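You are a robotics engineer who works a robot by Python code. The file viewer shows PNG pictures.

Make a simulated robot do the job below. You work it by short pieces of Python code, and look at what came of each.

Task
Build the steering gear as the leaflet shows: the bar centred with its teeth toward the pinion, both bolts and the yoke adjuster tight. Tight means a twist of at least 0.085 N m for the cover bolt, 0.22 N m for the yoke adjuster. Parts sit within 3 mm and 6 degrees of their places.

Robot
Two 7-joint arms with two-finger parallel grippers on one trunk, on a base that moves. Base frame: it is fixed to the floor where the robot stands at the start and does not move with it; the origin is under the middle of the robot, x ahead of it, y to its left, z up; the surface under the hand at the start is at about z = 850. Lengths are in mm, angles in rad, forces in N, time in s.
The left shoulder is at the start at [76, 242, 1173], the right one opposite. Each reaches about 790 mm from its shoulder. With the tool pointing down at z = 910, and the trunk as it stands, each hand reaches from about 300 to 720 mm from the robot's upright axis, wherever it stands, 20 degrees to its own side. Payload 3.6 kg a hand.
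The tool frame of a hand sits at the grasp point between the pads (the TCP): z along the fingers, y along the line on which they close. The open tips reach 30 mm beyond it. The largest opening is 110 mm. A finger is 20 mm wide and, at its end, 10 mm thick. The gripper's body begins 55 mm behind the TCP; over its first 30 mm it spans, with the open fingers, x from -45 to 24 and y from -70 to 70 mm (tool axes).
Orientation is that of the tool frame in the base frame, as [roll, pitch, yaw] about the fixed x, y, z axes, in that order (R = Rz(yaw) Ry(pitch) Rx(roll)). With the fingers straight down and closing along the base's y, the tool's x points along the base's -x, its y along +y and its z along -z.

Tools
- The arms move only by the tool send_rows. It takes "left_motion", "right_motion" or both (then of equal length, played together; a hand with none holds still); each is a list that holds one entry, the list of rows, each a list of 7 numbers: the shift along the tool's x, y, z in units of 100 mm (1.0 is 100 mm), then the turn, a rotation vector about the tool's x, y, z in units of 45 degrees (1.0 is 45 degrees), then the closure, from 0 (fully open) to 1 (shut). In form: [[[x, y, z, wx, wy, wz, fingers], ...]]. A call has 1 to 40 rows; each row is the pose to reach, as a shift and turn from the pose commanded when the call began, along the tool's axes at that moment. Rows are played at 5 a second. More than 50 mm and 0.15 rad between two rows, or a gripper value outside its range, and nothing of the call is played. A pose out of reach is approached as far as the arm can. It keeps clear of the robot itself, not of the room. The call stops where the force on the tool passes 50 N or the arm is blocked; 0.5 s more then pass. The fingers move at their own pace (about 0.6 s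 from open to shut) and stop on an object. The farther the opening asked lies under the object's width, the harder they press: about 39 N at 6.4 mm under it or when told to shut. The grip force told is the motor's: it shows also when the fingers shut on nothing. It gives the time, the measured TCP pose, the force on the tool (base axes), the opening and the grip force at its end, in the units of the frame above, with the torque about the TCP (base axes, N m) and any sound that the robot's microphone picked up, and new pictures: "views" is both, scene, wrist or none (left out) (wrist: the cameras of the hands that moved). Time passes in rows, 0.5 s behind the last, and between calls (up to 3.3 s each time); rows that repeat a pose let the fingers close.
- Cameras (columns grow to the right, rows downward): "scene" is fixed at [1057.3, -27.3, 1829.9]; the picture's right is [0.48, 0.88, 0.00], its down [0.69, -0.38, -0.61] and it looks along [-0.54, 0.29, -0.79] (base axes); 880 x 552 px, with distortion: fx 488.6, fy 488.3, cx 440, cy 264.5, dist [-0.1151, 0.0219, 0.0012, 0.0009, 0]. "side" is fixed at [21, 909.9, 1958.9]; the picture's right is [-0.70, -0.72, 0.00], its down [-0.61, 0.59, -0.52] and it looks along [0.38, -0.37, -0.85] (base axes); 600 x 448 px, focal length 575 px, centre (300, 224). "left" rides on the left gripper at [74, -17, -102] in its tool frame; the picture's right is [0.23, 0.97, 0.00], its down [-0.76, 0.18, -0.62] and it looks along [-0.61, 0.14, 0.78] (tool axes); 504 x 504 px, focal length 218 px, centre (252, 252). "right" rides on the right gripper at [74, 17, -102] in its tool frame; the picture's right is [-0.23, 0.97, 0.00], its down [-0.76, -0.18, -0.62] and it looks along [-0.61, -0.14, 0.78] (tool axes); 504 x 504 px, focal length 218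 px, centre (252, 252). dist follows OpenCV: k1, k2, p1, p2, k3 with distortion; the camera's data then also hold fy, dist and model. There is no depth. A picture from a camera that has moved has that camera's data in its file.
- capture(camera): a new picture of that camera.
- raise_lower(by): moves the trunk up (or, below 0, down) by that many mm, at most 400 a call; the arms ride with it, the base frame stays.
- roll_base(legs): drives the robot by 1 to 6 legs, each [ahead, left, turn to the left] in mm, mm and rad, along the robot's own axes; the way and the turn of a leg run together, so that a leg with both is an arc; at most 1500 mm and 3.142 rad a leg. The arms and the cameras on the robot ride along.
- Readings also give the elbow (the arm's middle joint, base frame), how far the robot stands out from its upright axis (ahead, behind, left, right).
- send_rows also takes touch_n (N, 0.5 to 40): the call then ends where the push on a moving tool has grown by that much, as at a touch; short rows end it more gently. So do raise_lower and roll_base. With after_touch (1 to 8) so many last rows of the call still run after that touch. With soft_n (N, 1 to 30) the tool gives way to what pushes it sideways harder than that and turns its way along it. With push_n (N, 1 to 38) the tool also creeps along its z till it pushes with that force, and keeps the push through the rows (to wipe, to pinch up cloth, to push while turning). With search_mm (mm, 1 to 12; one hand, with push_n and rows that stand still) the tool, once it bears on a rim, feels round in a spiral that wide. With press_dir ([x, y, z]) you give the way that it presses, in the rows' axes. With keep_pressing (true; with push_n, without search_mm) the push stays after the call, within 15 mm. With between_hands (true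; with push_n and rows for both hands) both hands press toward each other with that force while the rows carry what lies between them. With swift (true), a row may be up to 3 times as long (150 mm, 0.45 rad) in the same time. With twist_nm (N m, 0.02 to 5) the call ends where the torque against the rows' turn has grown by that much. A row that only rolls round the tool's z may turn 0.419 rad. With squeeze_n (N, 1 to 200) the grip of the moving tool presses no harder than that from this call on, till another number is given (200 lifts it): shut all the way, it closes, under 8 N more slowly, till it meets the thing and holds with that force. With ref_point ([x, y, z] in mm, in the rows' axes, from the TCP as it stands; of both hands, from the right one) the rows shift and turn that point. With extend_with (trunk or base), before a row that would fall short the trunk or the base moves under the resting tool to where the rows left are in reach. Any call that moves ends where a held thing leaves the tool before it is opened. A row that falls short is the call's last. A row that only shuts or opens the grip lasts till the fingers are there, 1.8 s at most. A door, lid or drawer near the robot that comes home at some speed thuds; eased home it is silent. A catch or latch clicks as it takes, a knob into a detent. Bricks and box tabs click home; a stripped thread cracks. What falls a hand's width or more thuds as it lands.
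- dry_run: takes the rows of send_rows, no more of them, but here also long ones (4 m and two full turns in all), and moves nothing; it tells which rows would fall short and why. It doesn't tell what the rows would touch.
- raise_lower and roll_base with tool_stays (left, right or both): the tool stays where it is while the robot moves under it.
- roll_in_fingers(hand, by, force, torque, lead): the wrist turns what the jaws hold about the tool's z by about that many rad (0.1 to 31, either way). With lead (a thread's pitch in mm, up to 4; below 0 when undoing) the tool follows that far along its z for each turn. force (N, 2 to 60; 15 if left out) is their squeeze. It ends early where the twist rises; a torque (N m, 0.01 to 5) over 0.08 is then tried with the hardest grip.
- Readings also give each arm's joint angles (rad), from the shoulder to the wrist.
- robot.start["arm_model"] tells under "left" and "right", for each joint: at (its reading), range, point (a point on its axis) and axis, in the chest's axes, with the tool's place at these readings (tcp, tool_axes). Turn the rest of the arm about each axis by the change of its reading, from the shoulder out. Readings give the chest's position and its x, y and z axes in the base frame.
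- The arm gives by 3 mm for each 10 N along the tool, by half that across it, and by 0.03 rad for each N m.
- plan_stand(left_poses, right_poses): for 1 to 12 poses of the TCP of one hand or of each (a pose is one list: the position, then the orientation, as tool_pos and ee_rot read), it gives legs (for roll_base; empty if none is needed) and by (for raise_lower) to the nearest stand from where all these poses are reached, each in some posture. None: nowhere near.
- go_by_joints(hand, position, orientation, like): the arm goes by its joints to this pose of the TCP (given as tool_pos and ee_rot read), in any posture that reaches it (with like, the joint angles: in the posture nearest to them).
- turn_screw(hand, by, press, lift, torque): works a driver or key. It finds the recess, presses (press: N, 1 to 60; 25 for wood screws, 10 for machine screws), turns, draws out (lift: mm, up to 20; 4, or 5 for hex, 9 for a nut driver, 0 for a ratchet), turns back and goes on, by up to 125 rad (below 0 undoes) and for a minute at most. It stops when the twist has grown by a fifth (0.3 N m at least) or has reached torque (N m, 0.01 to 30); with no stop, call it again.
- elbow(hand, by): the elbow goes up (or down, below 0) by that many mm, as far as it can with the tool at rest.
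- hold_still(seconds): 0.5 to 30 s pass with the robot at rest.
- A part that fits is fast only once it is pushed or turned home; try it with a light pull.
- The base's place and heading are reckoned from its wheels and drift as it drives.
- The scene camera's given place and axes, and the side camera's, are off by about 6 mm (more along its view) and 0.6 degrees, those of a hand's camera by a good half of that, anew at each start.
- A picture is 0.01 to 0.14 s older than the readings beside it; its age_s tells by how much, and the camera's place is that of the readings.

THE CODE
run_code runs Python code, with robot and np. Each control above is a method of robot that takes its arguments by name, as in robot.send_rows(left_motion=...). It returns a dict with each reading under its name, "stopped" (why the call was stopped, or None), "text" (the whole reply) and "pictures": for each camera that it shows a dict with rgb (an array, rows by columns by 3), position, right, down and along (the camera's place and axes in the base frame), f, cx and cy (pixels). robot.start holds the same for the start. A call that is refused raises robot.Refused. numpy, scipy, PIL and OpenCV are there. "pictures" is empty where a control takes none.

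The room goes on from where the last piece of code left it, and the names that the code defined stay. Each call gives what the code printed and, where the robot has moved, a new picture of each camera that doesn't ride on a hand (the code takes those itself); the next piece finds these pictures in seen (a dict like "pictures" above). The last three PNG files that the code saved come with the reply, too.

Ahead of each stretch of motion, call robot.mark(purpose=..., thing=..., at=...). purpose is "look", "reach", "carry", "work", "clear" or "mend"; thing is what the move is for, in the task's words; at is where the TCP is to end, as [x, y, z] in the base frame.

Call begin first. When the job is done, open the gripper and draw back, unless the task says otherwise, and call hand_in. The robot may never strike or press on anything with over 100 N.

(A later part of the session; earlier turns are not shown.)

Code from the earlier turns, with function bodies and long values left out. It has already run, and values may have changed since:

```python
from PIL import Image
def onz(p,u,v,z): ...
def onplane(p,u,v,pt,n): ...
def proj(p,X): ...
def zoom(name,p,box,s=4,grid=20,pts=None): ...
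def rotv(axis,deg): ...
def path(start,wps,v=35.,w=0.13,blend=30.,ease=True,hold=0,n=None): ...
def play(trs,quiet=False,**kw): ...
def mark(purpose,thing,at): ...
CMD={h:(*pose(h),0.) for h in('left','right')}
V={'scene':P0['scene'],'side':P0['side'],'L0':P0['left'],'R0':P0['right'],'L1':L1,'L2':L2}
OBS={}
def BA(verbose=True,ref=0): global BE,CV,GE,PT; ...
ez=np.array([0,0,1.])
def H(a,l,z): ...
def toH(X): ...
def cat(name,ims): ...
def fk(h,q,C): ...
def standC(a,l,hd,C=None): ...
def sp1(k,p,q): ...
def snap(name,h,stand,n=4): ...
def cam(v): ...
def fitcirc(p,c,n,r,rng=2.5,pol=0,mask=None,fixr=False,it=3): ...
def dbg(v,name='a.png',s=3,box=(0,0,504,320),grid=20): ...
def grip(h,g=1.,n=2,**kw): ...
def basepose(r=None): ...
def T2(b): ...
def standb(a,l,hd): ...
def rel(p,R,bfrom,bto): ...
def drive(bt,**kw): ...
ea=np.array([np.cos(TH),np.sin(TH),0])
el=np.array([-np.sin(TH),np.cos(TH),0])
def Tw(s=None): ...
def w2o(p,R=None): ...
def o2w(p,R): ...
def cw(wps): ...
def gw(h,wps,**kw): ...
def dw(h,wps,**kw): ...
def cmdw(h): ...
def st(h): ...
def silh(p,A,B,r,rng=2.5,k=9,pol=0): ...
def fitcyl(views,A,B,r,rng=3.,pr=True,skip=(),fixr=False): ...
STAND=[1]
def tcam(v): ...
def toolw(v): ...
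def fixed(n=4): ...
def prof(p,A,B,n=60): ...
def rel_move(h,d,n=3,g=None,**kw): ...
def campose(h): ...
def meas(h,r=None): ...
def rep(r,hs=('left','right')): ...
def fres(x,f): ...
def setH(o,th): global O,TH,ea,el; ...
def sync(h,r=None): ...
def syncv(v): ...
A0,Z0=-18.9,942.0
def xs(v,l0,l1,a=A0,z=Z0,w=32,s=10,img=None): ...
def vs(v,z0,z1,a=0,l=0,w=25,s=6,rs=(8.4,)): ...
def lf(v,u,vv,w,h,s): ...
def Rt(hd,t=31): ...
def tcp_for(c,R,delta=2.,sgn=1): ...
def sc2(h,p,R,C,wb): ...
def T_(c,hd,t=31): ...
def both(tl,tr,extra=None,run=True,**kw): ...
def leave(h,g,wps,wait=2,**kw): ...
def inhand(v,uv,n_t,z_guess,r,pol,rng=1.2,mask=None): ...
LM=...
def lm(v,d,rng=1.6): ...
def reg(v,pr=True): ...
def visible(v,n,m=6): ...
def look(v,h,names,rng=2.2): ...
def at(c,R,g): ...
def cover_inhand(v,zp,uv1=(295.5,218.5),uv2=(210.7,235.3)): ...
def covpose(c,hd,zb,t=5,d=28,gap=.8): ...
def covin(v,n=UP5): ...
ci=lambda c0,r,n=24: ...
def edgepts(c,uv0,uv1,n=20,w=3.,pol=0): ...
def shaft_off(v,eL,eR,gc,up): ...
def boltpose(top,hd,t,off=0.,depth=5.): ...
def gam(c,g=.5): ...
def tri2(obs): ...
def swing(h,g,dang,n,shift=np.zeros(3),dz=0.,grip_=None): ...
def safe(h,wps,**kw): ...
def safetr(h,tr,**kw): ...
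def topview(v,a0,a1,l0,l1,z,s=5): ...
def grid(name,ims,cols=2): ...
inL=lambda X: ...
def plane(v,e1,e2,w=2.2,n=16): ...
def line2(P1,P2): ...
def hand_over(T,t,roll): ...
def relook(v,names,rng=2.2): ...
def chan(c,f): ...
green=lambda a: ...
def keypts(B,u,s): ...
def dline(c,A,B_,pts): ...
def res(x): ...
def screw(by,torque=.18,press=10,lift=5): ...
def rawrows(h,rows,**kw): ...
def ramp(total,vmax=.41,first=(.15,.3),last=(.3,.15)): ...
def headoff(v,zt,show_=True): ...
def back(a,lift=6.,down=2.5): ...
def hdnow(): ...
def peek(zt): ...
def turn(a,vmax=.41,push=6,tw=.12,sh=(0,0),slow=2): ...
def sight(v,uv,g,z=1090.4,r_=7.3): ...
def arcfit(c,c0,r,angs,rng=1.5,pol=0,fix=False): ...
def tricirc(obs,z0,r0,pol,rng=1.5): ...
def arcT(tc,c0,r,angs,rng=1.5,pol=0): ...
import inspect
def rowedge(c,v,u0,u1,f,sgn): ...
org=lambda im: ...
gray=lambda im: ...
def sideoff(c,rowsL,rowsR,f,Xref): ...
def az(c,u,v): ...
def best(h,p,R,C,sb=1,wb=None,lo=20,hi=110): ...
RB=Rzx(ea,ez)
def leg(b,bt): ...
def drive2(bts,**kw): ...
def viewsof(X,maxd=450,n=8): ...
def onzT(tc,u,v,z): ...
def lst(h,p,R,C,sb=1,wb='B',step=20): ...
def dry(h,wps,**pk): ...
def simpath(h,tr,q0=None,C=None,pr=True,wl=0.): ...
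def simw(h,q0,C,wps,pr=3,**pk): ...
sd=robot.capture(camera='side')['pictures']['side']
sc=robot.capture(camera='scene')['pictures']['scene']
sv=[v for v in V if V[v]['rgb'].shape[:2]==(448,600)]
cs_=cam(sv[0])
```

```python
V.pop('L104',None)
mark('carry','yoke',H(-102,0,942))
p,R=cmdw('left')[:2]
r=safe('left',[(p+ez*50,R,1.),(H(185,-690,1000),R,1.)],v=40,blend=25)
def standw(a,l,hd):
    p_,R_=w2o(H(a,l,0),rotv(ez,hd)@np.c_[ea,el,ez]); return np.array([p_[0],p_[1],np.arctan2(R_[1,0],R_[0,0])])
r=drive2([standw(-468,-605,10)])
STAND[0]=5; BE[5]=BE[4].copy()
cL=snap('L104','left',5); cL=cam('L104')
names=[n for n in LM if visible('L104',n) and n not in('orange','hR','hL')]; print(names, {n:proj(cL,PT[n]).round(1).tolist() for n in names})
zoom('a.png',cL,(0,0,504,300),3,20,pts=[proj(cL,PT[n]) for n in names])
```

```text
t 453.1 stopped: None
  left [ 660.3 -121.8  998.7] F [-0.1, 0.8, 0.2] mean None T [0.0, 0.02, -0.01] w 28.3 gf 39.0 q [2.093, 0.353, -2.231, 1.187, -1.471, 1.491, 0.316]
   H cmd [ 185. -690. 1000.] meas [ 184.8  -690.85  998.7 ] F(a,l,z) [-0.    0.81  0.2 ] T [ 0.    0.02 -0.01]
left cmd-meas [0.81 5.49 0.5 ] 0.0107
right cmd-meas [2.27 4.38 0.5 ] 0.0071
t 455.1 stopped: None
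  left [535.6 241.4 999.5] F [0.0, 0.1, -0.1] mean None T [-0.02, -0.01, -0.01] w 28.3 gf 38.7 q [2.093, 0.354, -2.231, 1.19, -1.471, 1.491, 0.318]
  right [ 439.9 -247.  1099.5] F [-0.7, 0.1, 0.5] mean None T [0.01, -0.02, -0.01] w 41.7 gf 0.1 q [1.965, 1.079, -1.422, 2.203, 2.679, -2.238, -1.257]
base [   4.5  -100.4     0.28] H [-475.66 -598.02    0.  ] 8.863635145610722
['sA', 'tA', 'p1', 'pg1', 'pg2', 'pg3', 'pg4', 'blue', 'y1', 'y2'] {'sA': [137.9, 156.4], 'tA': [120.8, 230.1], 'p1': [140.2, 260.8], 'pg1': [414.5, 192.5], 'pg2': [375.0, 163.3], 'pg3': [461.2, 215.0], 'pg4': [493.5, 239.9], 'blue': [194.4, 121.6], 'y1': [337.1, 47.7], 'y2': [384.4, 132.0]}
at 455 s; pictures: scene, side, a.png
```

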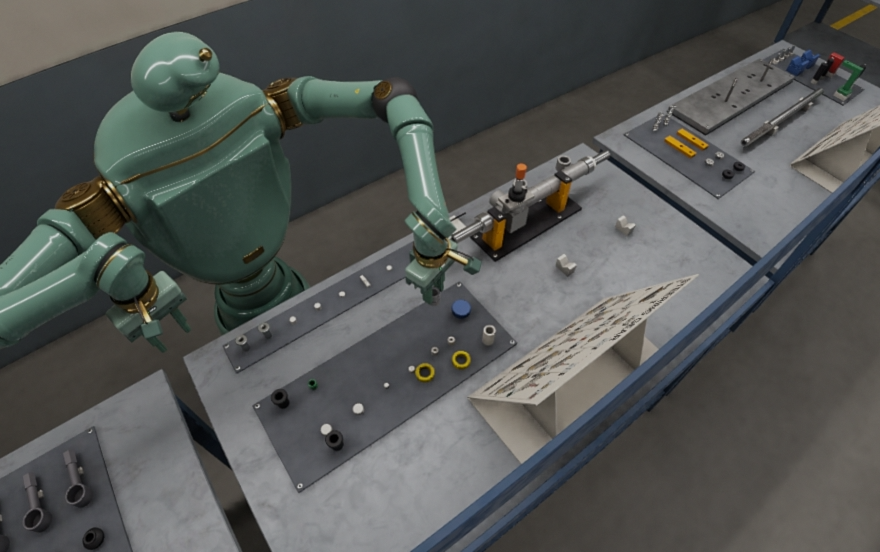

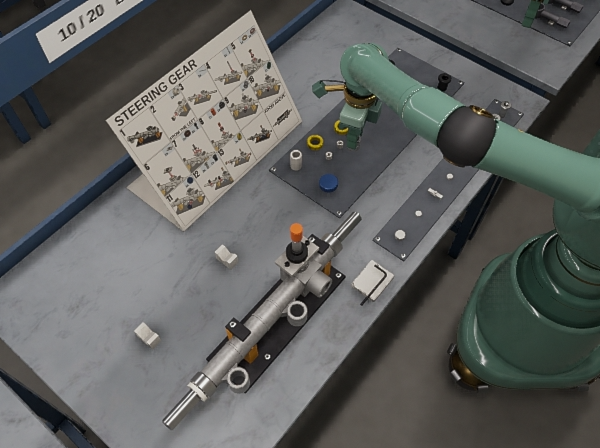

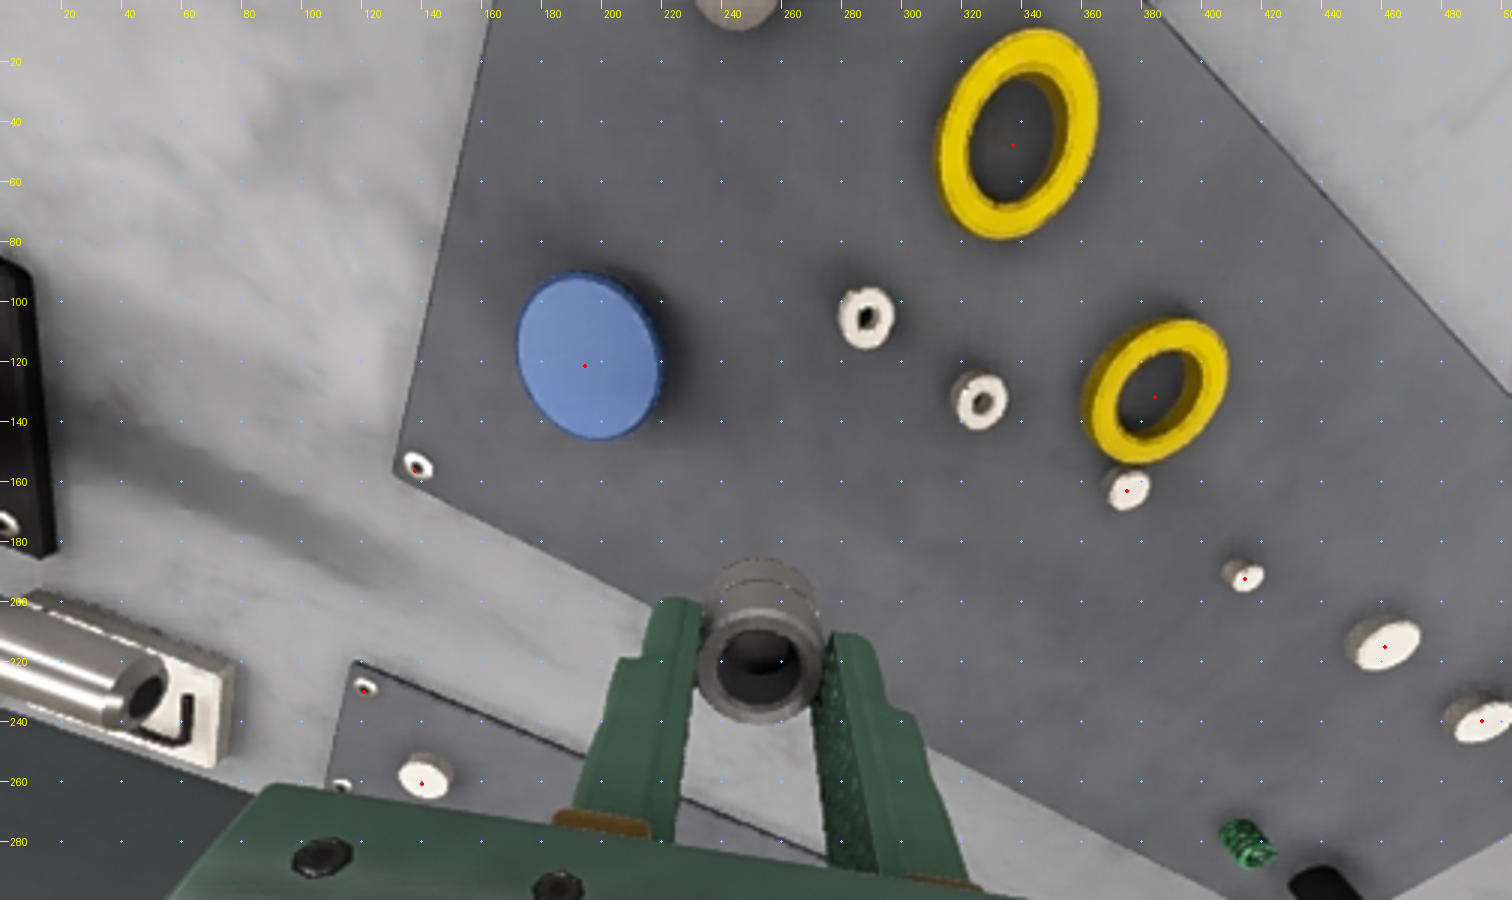

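```python
lm('L104',{n:None for n in ['sA','tA','p1','pg1','pg2','pg3','blue','y1','y2']},2.2)
BA(verbose=False); print(BE[5])
c=cam('L104'); print({k[0]:(proj(c,PT[k[0]])-np.array(OBS[k][:2])).round(1).tolist() for k in OBS if k[1]=='L104'}); st('left')
w=[(H(20,-220,1025),Rt(8,38),1.),(H(-120,-115,1010),Rt(0,80),1.),(H(-160,-55,960),RB,1.)]
print(dry('left',w,v=42,w=.13,blend=45))
print(dry('left',w+[(H(-150,0,942),RB,1.),(H(-85,0,942),RB,1.),(H(-160,0,942),RB,1.)],v=42,w=.13,blend=5))
```

```text
[-0.96  0.91  1.35]
{'sA': [-0.1, 0.1], 'tA': [0.1, 0.3], 'p1': [-0.1, 0.0], 'pg1': [-0.1, -0.2], 'pg2': [0.2, -0.1], 'pg3': [-0.1, 0.1], 'blue': [-0.0, -0.2], 'y1': [0.1, 0.1], 'y2': [0.0, 0.1]}
   H cmd [  95.77 -316.3   998.76] meas [  96.39 -316.86  999.5 ] F(a,l,z) [ 0.01  0.1  -0.1 ] T [-0.02 -0.01 -0.01]
(16, 'every row is in reach')
(20, 'every row is in reach')
at 455 s; pictures: scene, side
```

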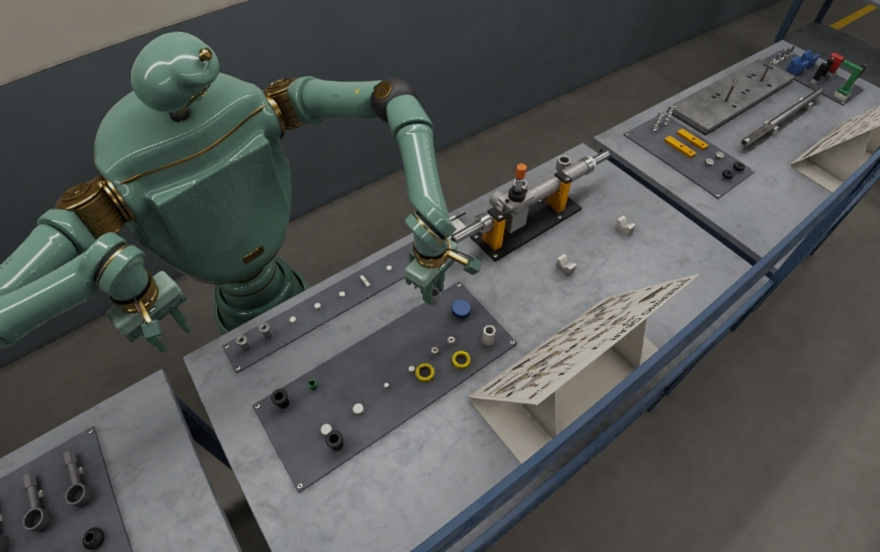

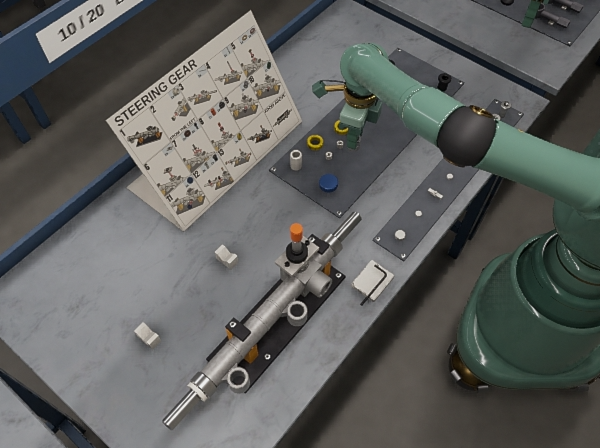

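```python
r=safe('left',w,v=42,w=.13,blend=45)
cL=snap('L105','left',5); cL=cam('L105')
names=[n for n in LM if visible('L105',n) and n not in('orange','hR','hL')]; print(names)
zoom('a.png',cL,(60,40,460,300),3.6,20,pts=[proj(cL,PT[n]) for n in names])
```

```text
t 458.9 stopped: None
  left [254.6 477.8 959.3] F [-0.5, 0.2, 0.2] mean None T [0.0, 0.05, 0.02] w 28.3 gf 38.5 q [2.215, 2.168, -2.539, 1.984, -2.327, -0.449, 0.457]
   H cmd [-160.  -55.  960.] meas [-160.22  -54.18  959.3 ] F(a,l,z) [-0.47  0.26  0.2 ] T [0.01 0.05 0.02]
['fA', 'fB', 'fC', 'fD', 'clR', 'clL', 'ear1', 'sA', 'sB', 'tA', 'pg1', 'pg2', 'pg3', 'pg4', 'blue', 'y1', 'y2', 'sD']
at 459 s; pictures: scene, side, a.png
```

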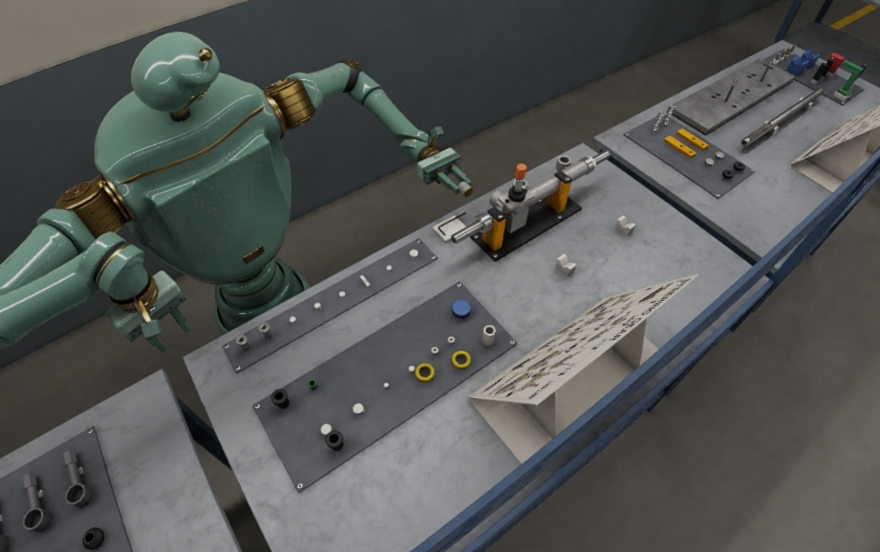

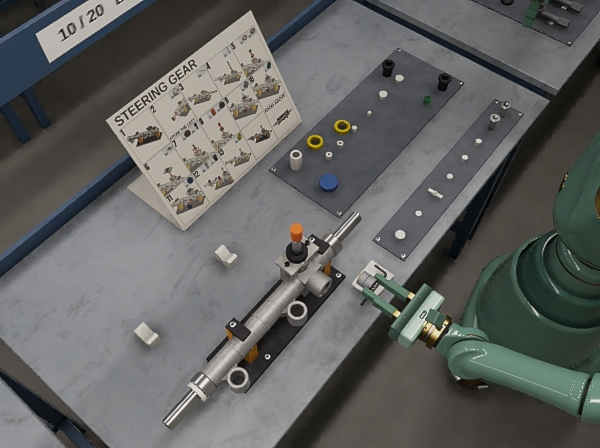

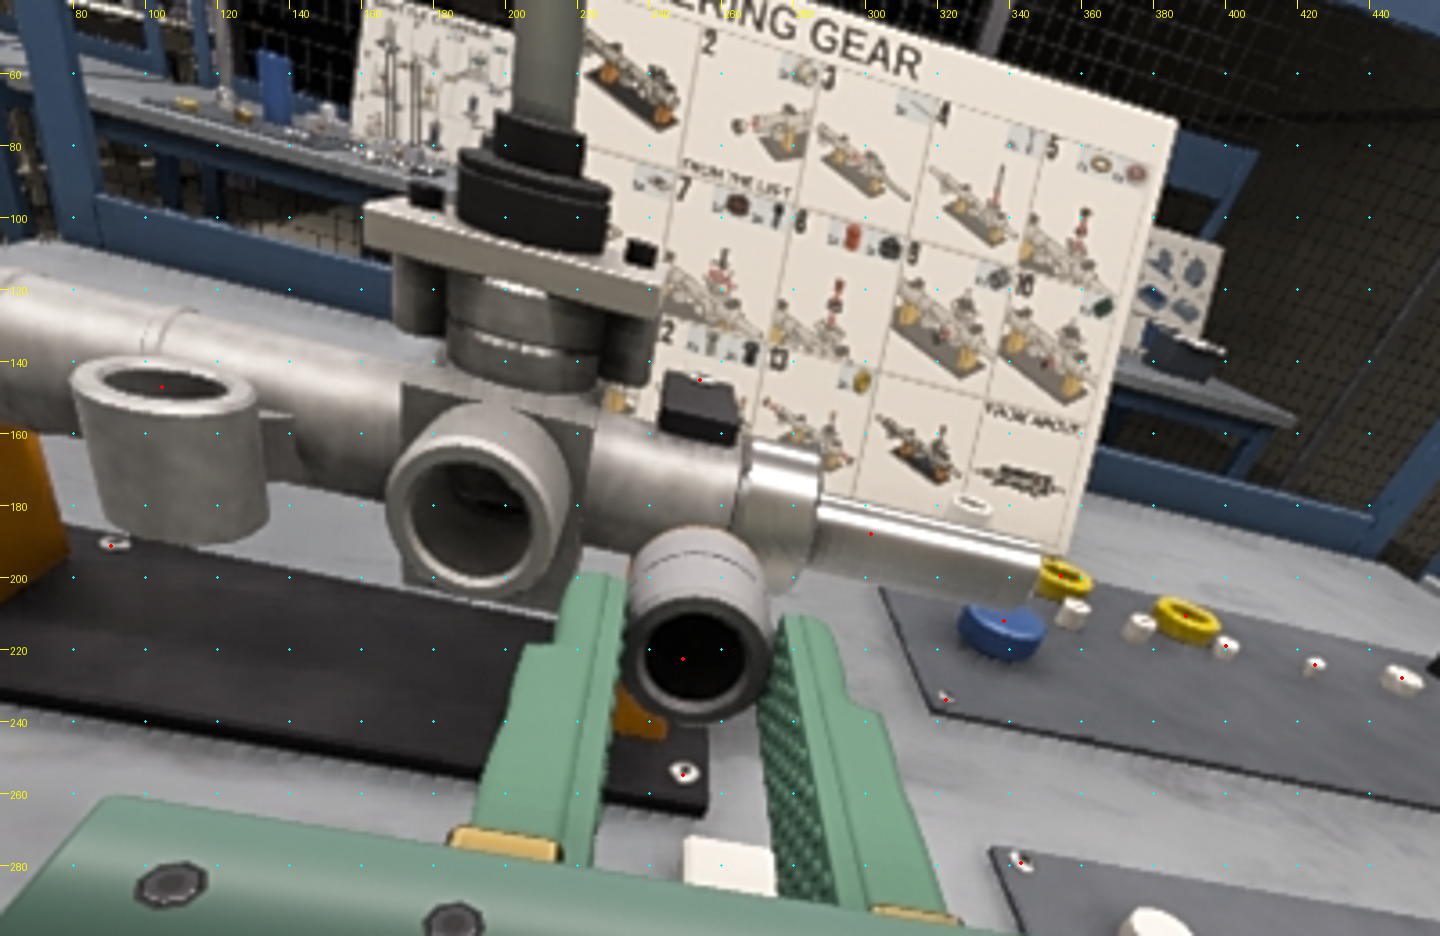

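```python
cL=relook('L105',['fA','fB','ear1','tA','sA','y2','pg2','pg3','blue'])
for a in (-69,-71,-73):
    c0=onplane(cL,189.5,184,H(a,0,942),ea); p1,rr,s=fitcirc(cL,c0,ea,15,1.5,1); print(a,toH(p1),round(rr,2),round(s,2))
cv=lambda c0,r,n=24:np.array([c0+r*(np.cos(t)*el+np.sin(t)*ez) for t in np.linspace(0,2*np.pi,n,endpoint=False)])
zoom('a.png',gam(cL,.7),(150,135,240,225),11,10,pts=np.vstack([proj(cL,cv(H(-71,0,942),15)),proj(cL,cv(H(-71,0,942),20.5))]))
print(viewsof(H(-71,0,942),220,12))
```

```text
L105 reg [-1.01  0.14  0.07  0.01  0.06  0.11] {'fA': 0.4, 'fB': 0.2, 'ear1': 0.3, 'tA': 0.2, 'sA': 0.3, 'y2': 0.2, 'pg2': 0.1, 'pg3': 0.3, 'blue': 0.3} tool [-161.94  -54.4   960.18]
-69 [-69.     0.48 945.45] 15.4 0.16
-71 [-71.     0.11 946.36] 15.24 0.16
-73 [-73.    -0.27 947.27] 15.09 0.16
[(203, 'R38', array([296.2,  91.3])), (208, 'R30', array([335.6, 135.5])), (213, 'R23', array([166.3, 179.7])), (219, 'L105', array([190.5, 189.1]))]
at 459 s; pictures: a.png
```

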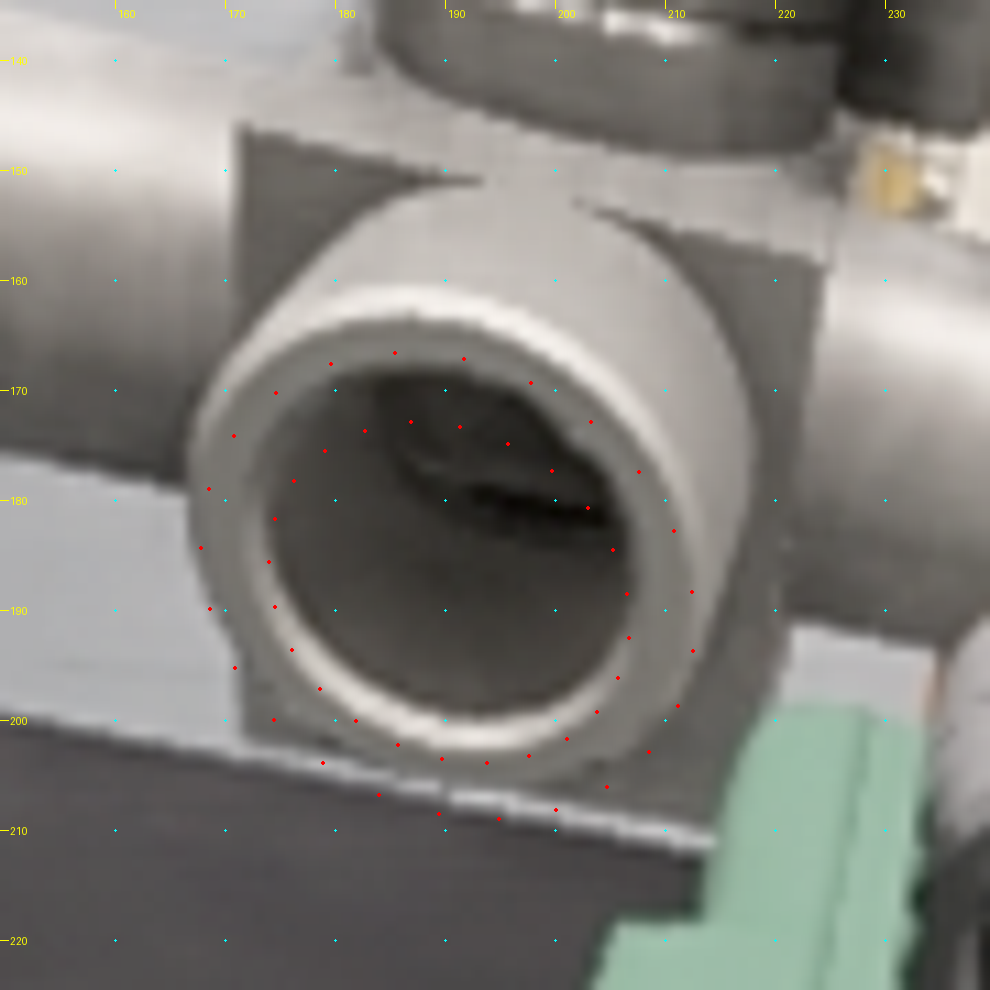

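```python
L_=viewsof(H(-68,0,942),330,30); print([(d,v,toH(cam(v)['position']).round().tolist()) for d,v,uv in L_])
ims=[]
for v in [x[1] for x in L_ if x[1]!='L105'][:8]:
    c=cam(v); uv=proj(c,H(-62,0,942)); u,w_=int(uv[0]),int(uv[1]); hw=38
    ims.append(zoom(None,c,(u-hw,w_-hw,u+hw,w_+hw),450/(2*hw),0,pts=np.vstack([proj(c,cv(H(-66,0,942),20.5))])))
cat('a.png',ims[:4]); cat('b.png',ims[4:])
```

```text
[(203, 'R38', [-45.0, -15.0, 1143.0]), (208, 'R30', [-69.0, -96.0, 1126.0]), (212, 'R23', [17.0, 35.0, 1133.0]), (220, 'R22', [19.0, 35.0, 1141.0]), (222, 'L105', [-266.0, -37.0, 1035.0]), (224, 'R37', [26.0, -28.0, 1143.0]), (228, 'L14', [-10.0, -85.0, 1145.0]), (228, 'R36', [27.0, -26.0, 1147.0]), (236, 'R35', [26.0, -28.0, 1157.0]), (244, 'R29', [38.0, -118.0, 1127.0]), (251, 'R90', [59.0, 54.0, 1152.0]), (255, 'R28', [37.0, -118.0, 1142.0]), (255, 'K54', [-66.0, 7.0, 1197.0]), (256, 'K55', [-60.0, 18.0, 1197.0]), (256, 'K65', [-59.0, -20.0, 1197.0]), (257, 'K64', [-47.0, -32.0, 1196.0]), (258, 'K51', [-56.0, 23.0, 1199.0]), (258, 'K53', [-55.0, 25.0, 1198.0]), (265, 'R45', [-56.0, 24.0, 1206.0]), (269, 'K62', [-56.0, 83.0, 1198.0]), (269, 'K63', [-55.0, 83.0, 1198.0]), (270, 'K61', [-57.0, 82.0, 1199.0]), (271, 'K59', [-56.0, 84.0, 1200.0]), (271, 'R89', [59.0, 53.0, 1175.0]), (275, 'R34', [80.0, -33.0, 1171.0]), (275, 'R34b', [80.0, -33.0, 1172.0]), (277, 'L21', [17.0, -73.0, 1196.0]), (278, 'R49', [-32.0, -101.0, 1198.0]), (280, 'R42', [-46.0, -154.0, 1176.0]), (281, 'R43', [-45.0, -154.0, 1176.0])]
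at 459 s; pictures: a.png, b.png
```

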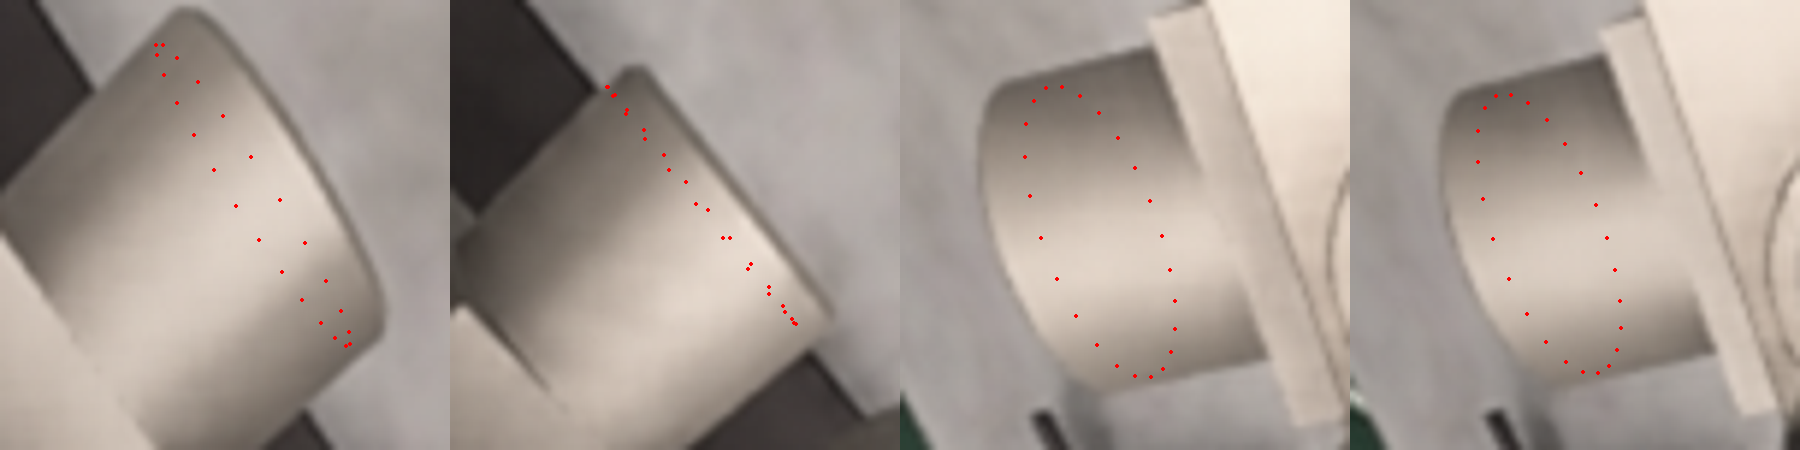

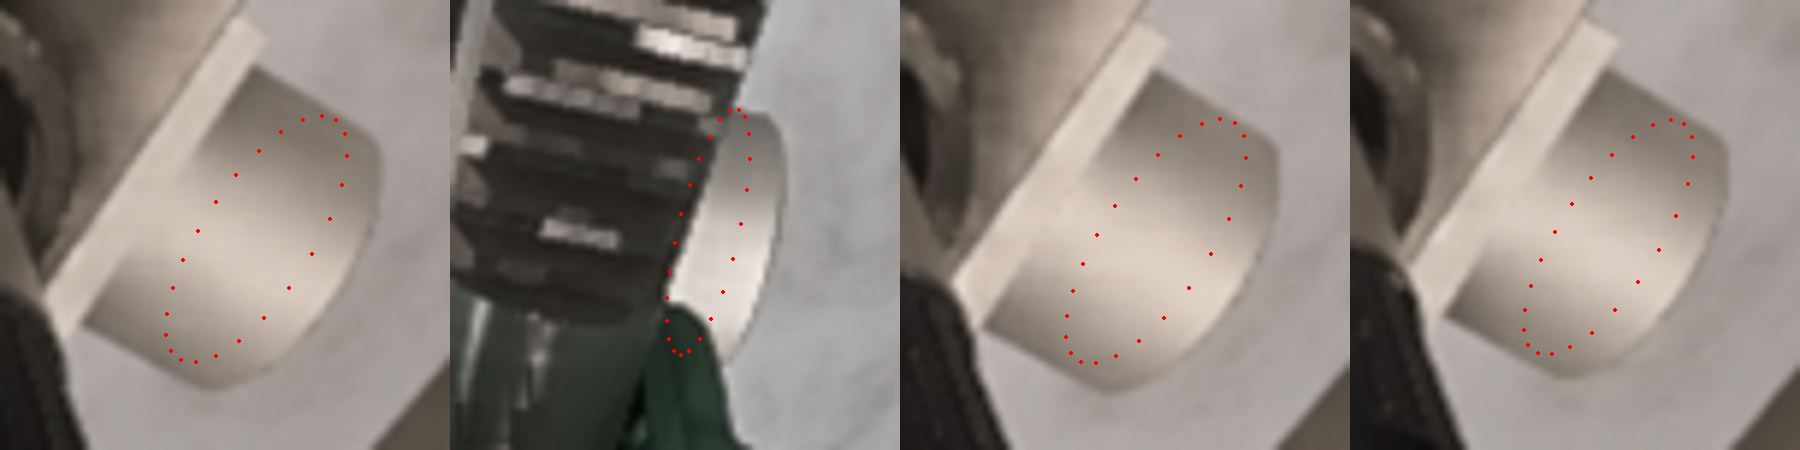

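```python
ca=lambda c0,r,n=24:np.array([c0+r*(np.cos(t)*ea+np.sin(t)*ez) for t in np.linspace(0,2*np.pi,n,endpoint=False)])
pts=np.vstack([proj(cL,ca(H(A0,l,942),r_)) for l,r_ in [(-95,23.5),(-135,12.6),(-174.3,12.6),(-35,20),(110,20),(30,20)]]+[proj(cL,ci(PT['ear1'],18.6)),proj(cL,ci(H(0,0,1000.3),22)),proj(cL,cv(H(-71,0,945.8),19.7))])
zoom('a.png',gam(cL,.8),(70,80,370,230),6,20,pts=pts)
```

```text
at 459 s; pictures: a.png
```

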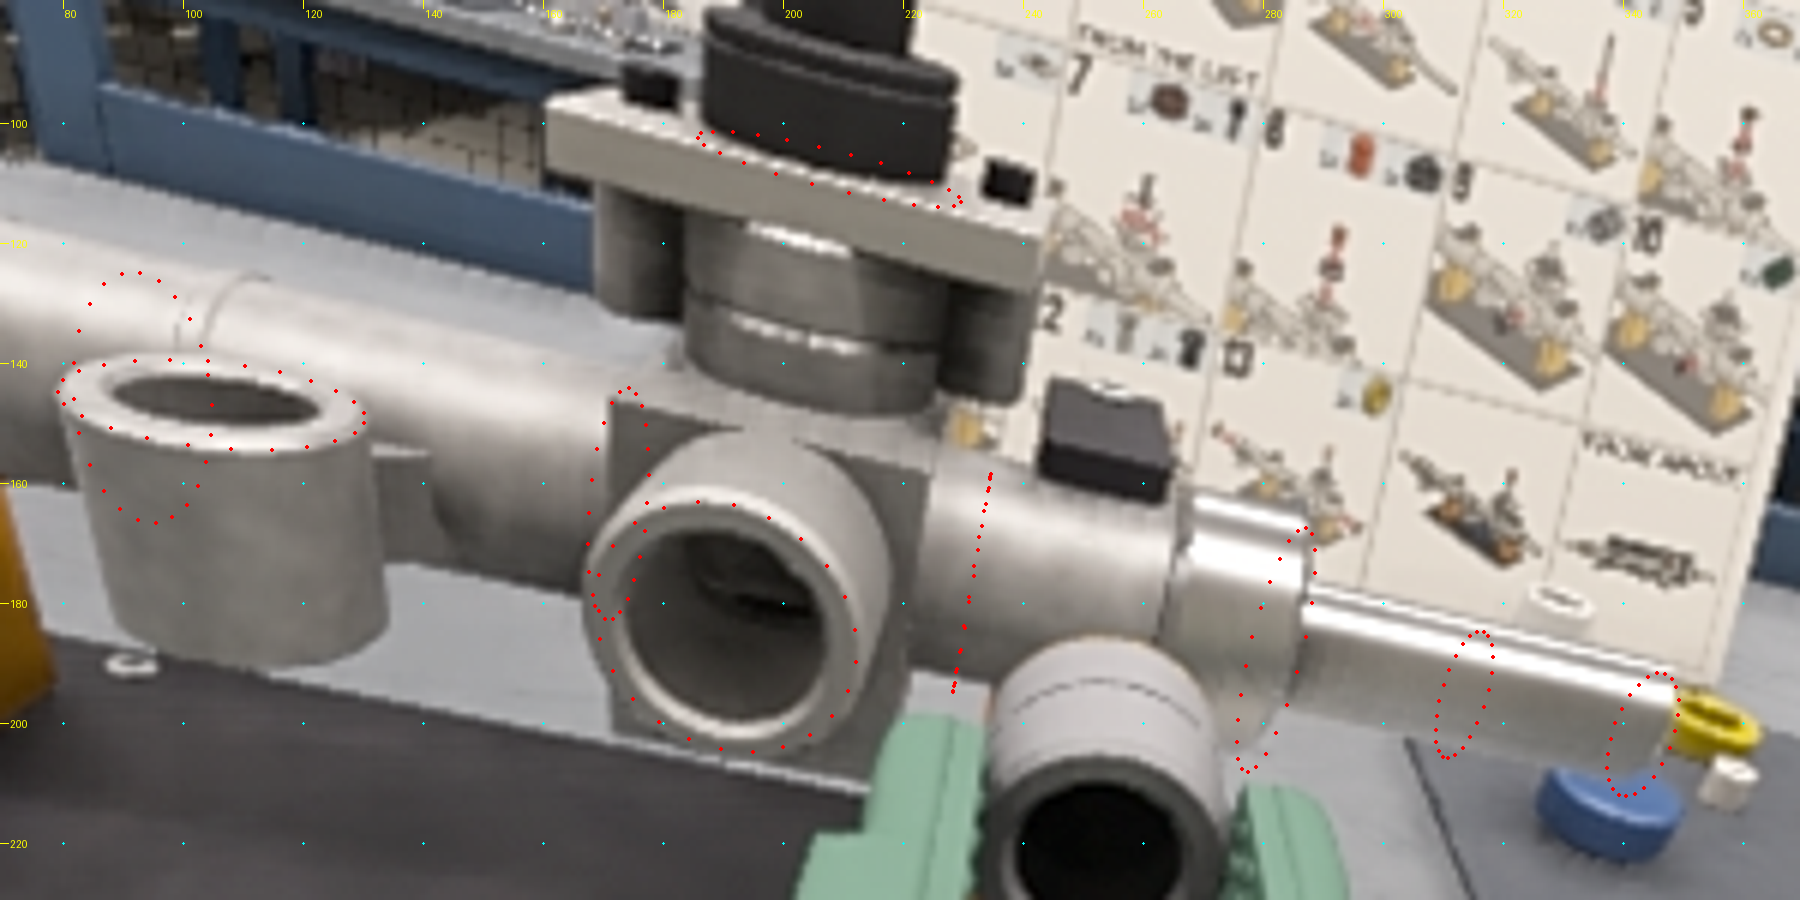

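```python
r=safe('left',[(H(-148,-8,947),RB,1.),(H(-131,0,945),RB,1.)],v=25,blend=15)
cL=look('L106','left',['fA','fB','ear1','tA','sA','y2','pg2','pg3','blue'])
p,R=toolw('L106')[:2]; print(R.T@np.c_[ea,el,ez])
BC=H(-71,0.2,945.7)
print('bore in tool',R.T@(BC-p))
zoom('a.png',gam(cL,.8),(195,140,315,260),9,10,pts=np.vstack([proj(cL,cv(BC,19.7)),proj(cL,cv(p+R@np.array([.5,0,50]),14.4))]))
```

```text
t 461.0 stopped: None
  left [277.3 537.7 944.1] F [0.2, -0.3, -0.5] mean None T [-0.02, 0.01, -0.02] w 28.3 gf 39.6 q [1.995, 1.782, -2.576, 1.702, -1.77, -0.859, 0.401]
   H cmd [-131.    0.  945.] meas [-131.78    3.22  944.1 ] F(a,l,z) [ 0.16 -0.32 -0.5 ] T [-0.02  0.01 -0.02]
L106 reg [-0.3   0.54  1.07  0.01  0.09 -0.  ] {'fA': 0.9, 'fB': 0.5, 'ear1': 0.2, 'sA': 1.0, 'y2': 0.2, 'pg2': 0.1, 'pg3': 0.4, 'blue': 0.4} tool [-132.72    3.1   944.64]
[[-0.  0.  1.]
 [ 0. -1.  0.]
 [ 1.  0.  0.]]
bore in tool [ 0.99  2.9  61.72]
at 461 s; pictures: scene, side, a.png
```

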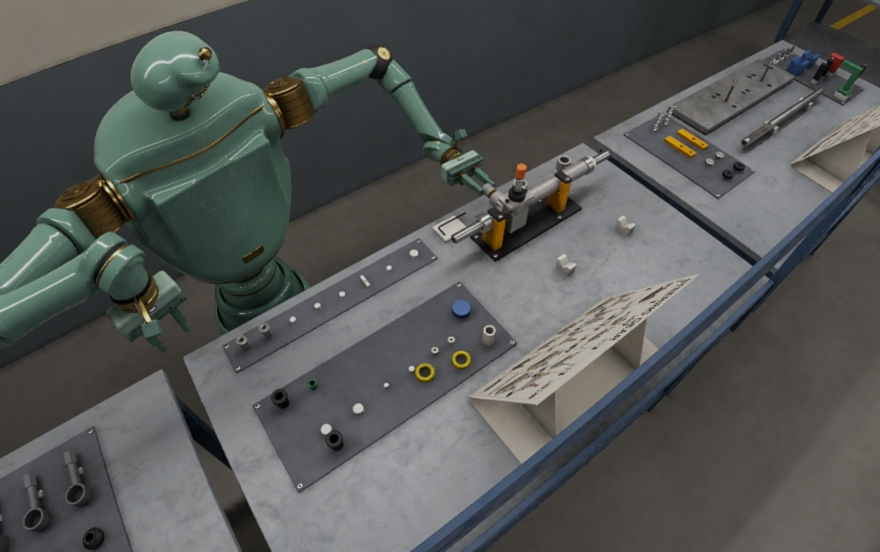

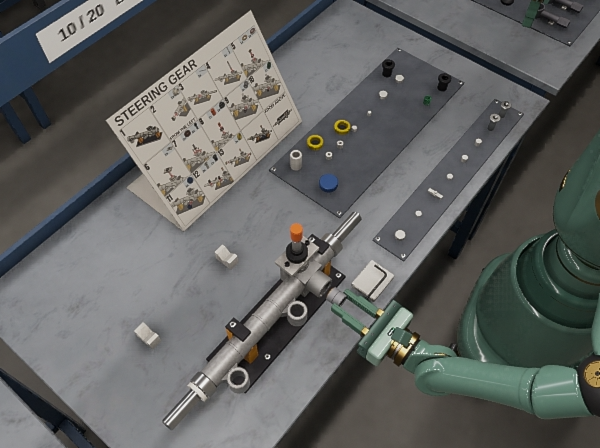

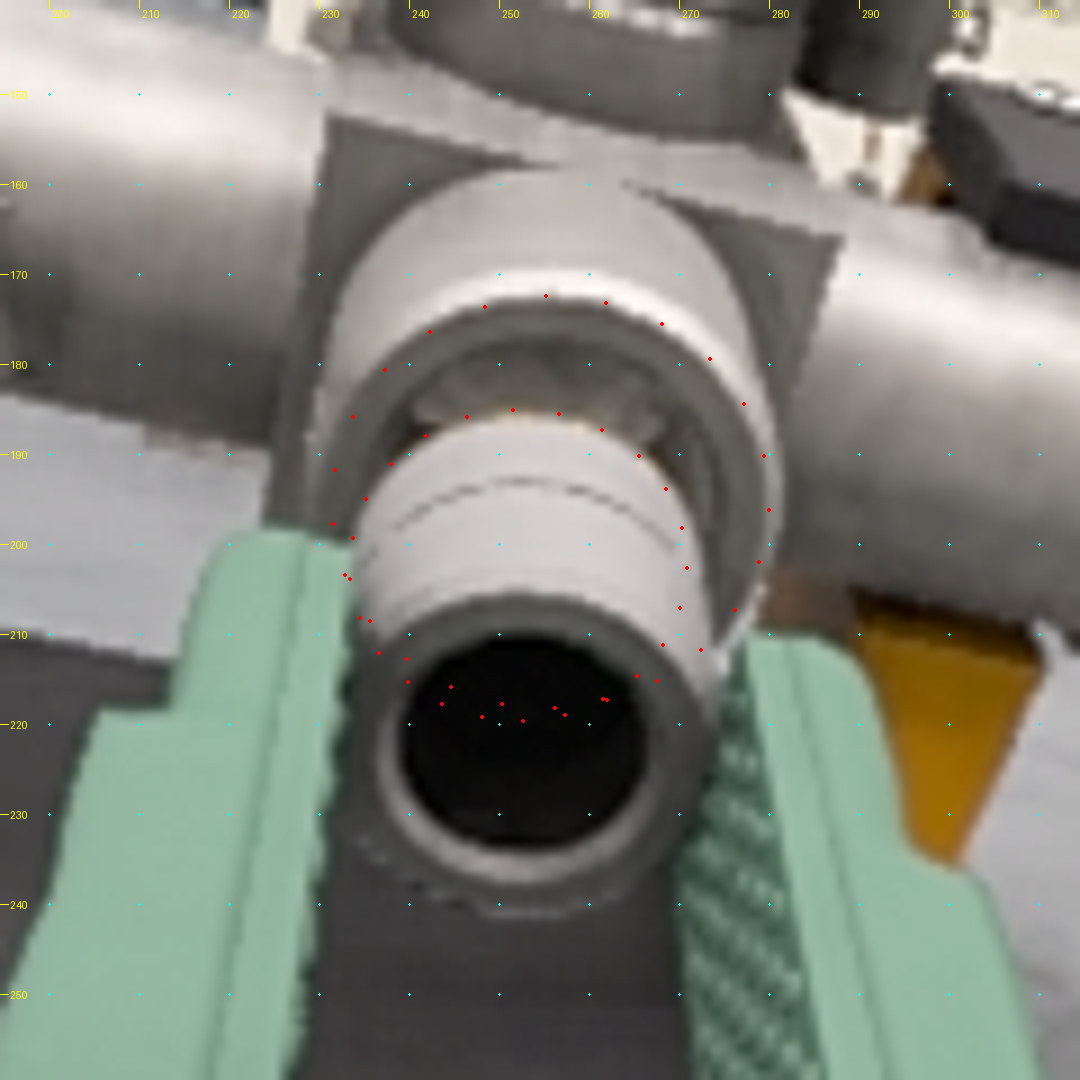

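```python
r=rel_move('left',6*ea-2.7*el+0.4*ez,2)
cL=look('L107','left',['fA','fB','ear1','sA','y2','pg2','pg3','blue'])
p,R=toolw('L107')[:2]; print('bore in tool',R.T@(BC-p))
zoom('a.png',gam(cL,.8),(195,140,315,260),9,10,pts=np.vstack([proj(cL,cv(BC,19.7)),proj(cL,cv(p+R@np.array([.5,0,50]),14.4))]))
```

```text
t 461.9 stopped: None
  left [284.8 533.5 945.8] F [-0.1, -0.5, 0.0] mean None T [-0.02, 0.02, -0.03] w 28.3 gf 38.7 q [1.932, 1.754, -2.529, 1.717, -1.709, -0.871, 0.367]
   H cmd [-125.    -2.7  945.4] meas [-124.73   -1.69  945.8 ] F(a,l,z) [-0.16 -0.48  0.  ] T [-0.02  0.02 -0.03]
L107 reg [-0.38  0.17  0.74 -0.03  0.14  0.07] {'fA': 1.9, 'fB': 0.4, 'ear1': 0.1, 'sA': 0.9, 'y2': 0.1, 'pg2': 0.1, 'pg3': 0.2, 'blue': 0.4} tool [-126.63   -1.23  945.97]
bore in tool [-0.28 -1.39 55.63]
at 462 s; pictures: scene, side, a.png
```

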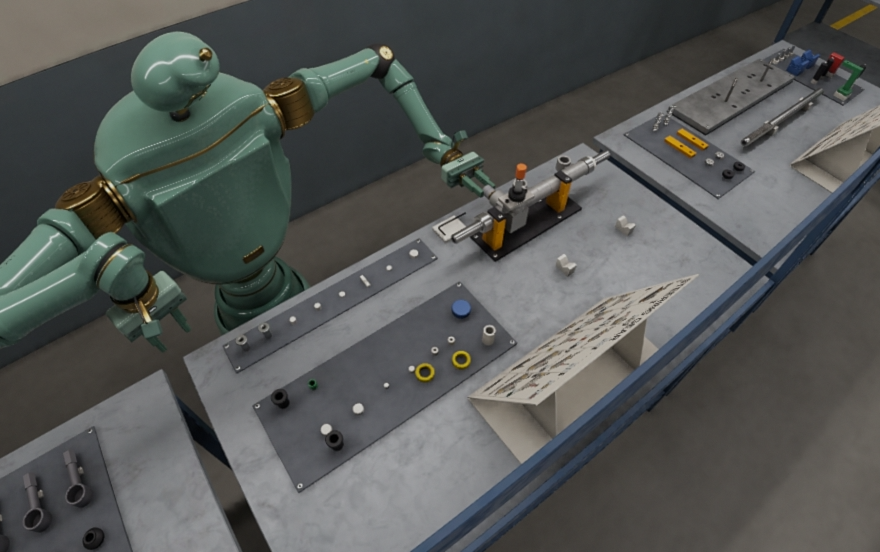

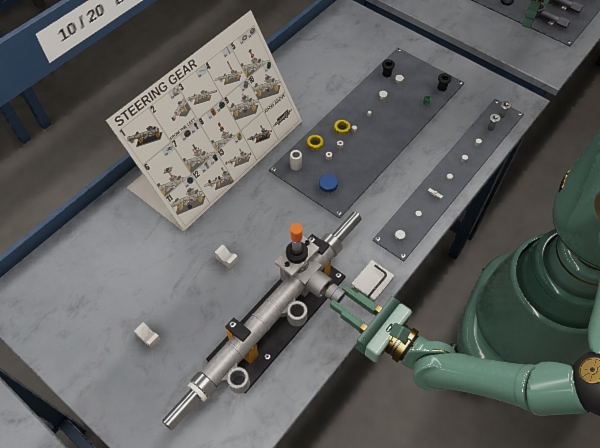

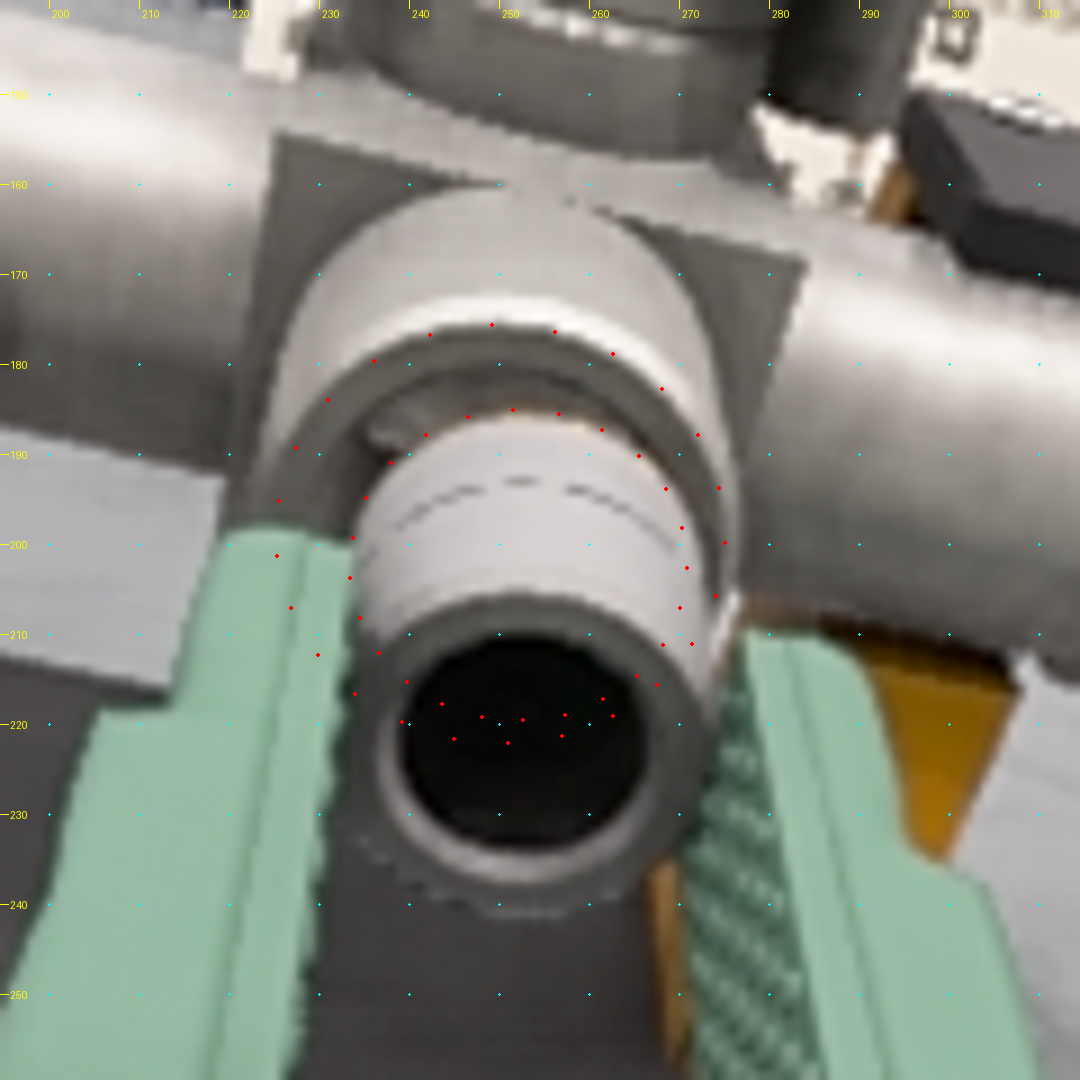

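```python
def seq(h,ds,g=None,**kw):
    p,R,g0=CMD[h]; Tm=Tw()[0].T
    tr=[(p+Tm@(d[0]*ea+d[1]*el+d[2]*ez),R,(d[3] if len(d)>3 else (g0 if g is None else g))) for d in ds]
    r=play({h:tr},**kw); st(h); return r
r=seq('left',[(1,1.3,-.7),(3,1.3,-.7),(5,1.3,-.7),(7,1.3,-.7),(10,1.3,-.7),(14,1.3,-.7),(18,1.3,-.7),(22,1.3,-.7),(24,1.3,-.7)],touch_n=6)
cL=look('L108','left',['fB','ear1','y2','pg2','pg3','blue'])
p,R=toolw('L108')[:2]; print('bore in tool',R.T@(BC-p))
zoom('a.png',gam(cL,.8),(195,140,315,260),9,10,pts=np.vstack([proj(cL,cv(BC,19.7))]))
```

```text
t 464.2 stopped: None
  left [308.8 536.6 943.2] F [-0.3, 1.9, 0.9] mean None T [0.03, -0.03, 0.04] w 28.3 gf 39.1 q [1.88, 1.627, -2.536, 1.663, -1.548, -0.949, 0.339]
   H cmd [-101.    -1.4  944.7] meas [-100.54   -0.94  943.2 ] F(a,l,z) [-0.07  1.92  0.9 ] T [ 0.03 -0.03  0.04]
L108 reg [-1.61  0.14  0.85 -0.03  0.12 -0.02] {'fB': 0.4, 'ear1': 0.2, 'y2': 4.1, 'pg2': 0.2, 'pg3': 0.3, 'blue': 0.2} tool [-102.06    0.71  944.41]
bore in tool [ 1.19  0.61 31.07]
at 464 s; pictures: scene, side, a.png
```

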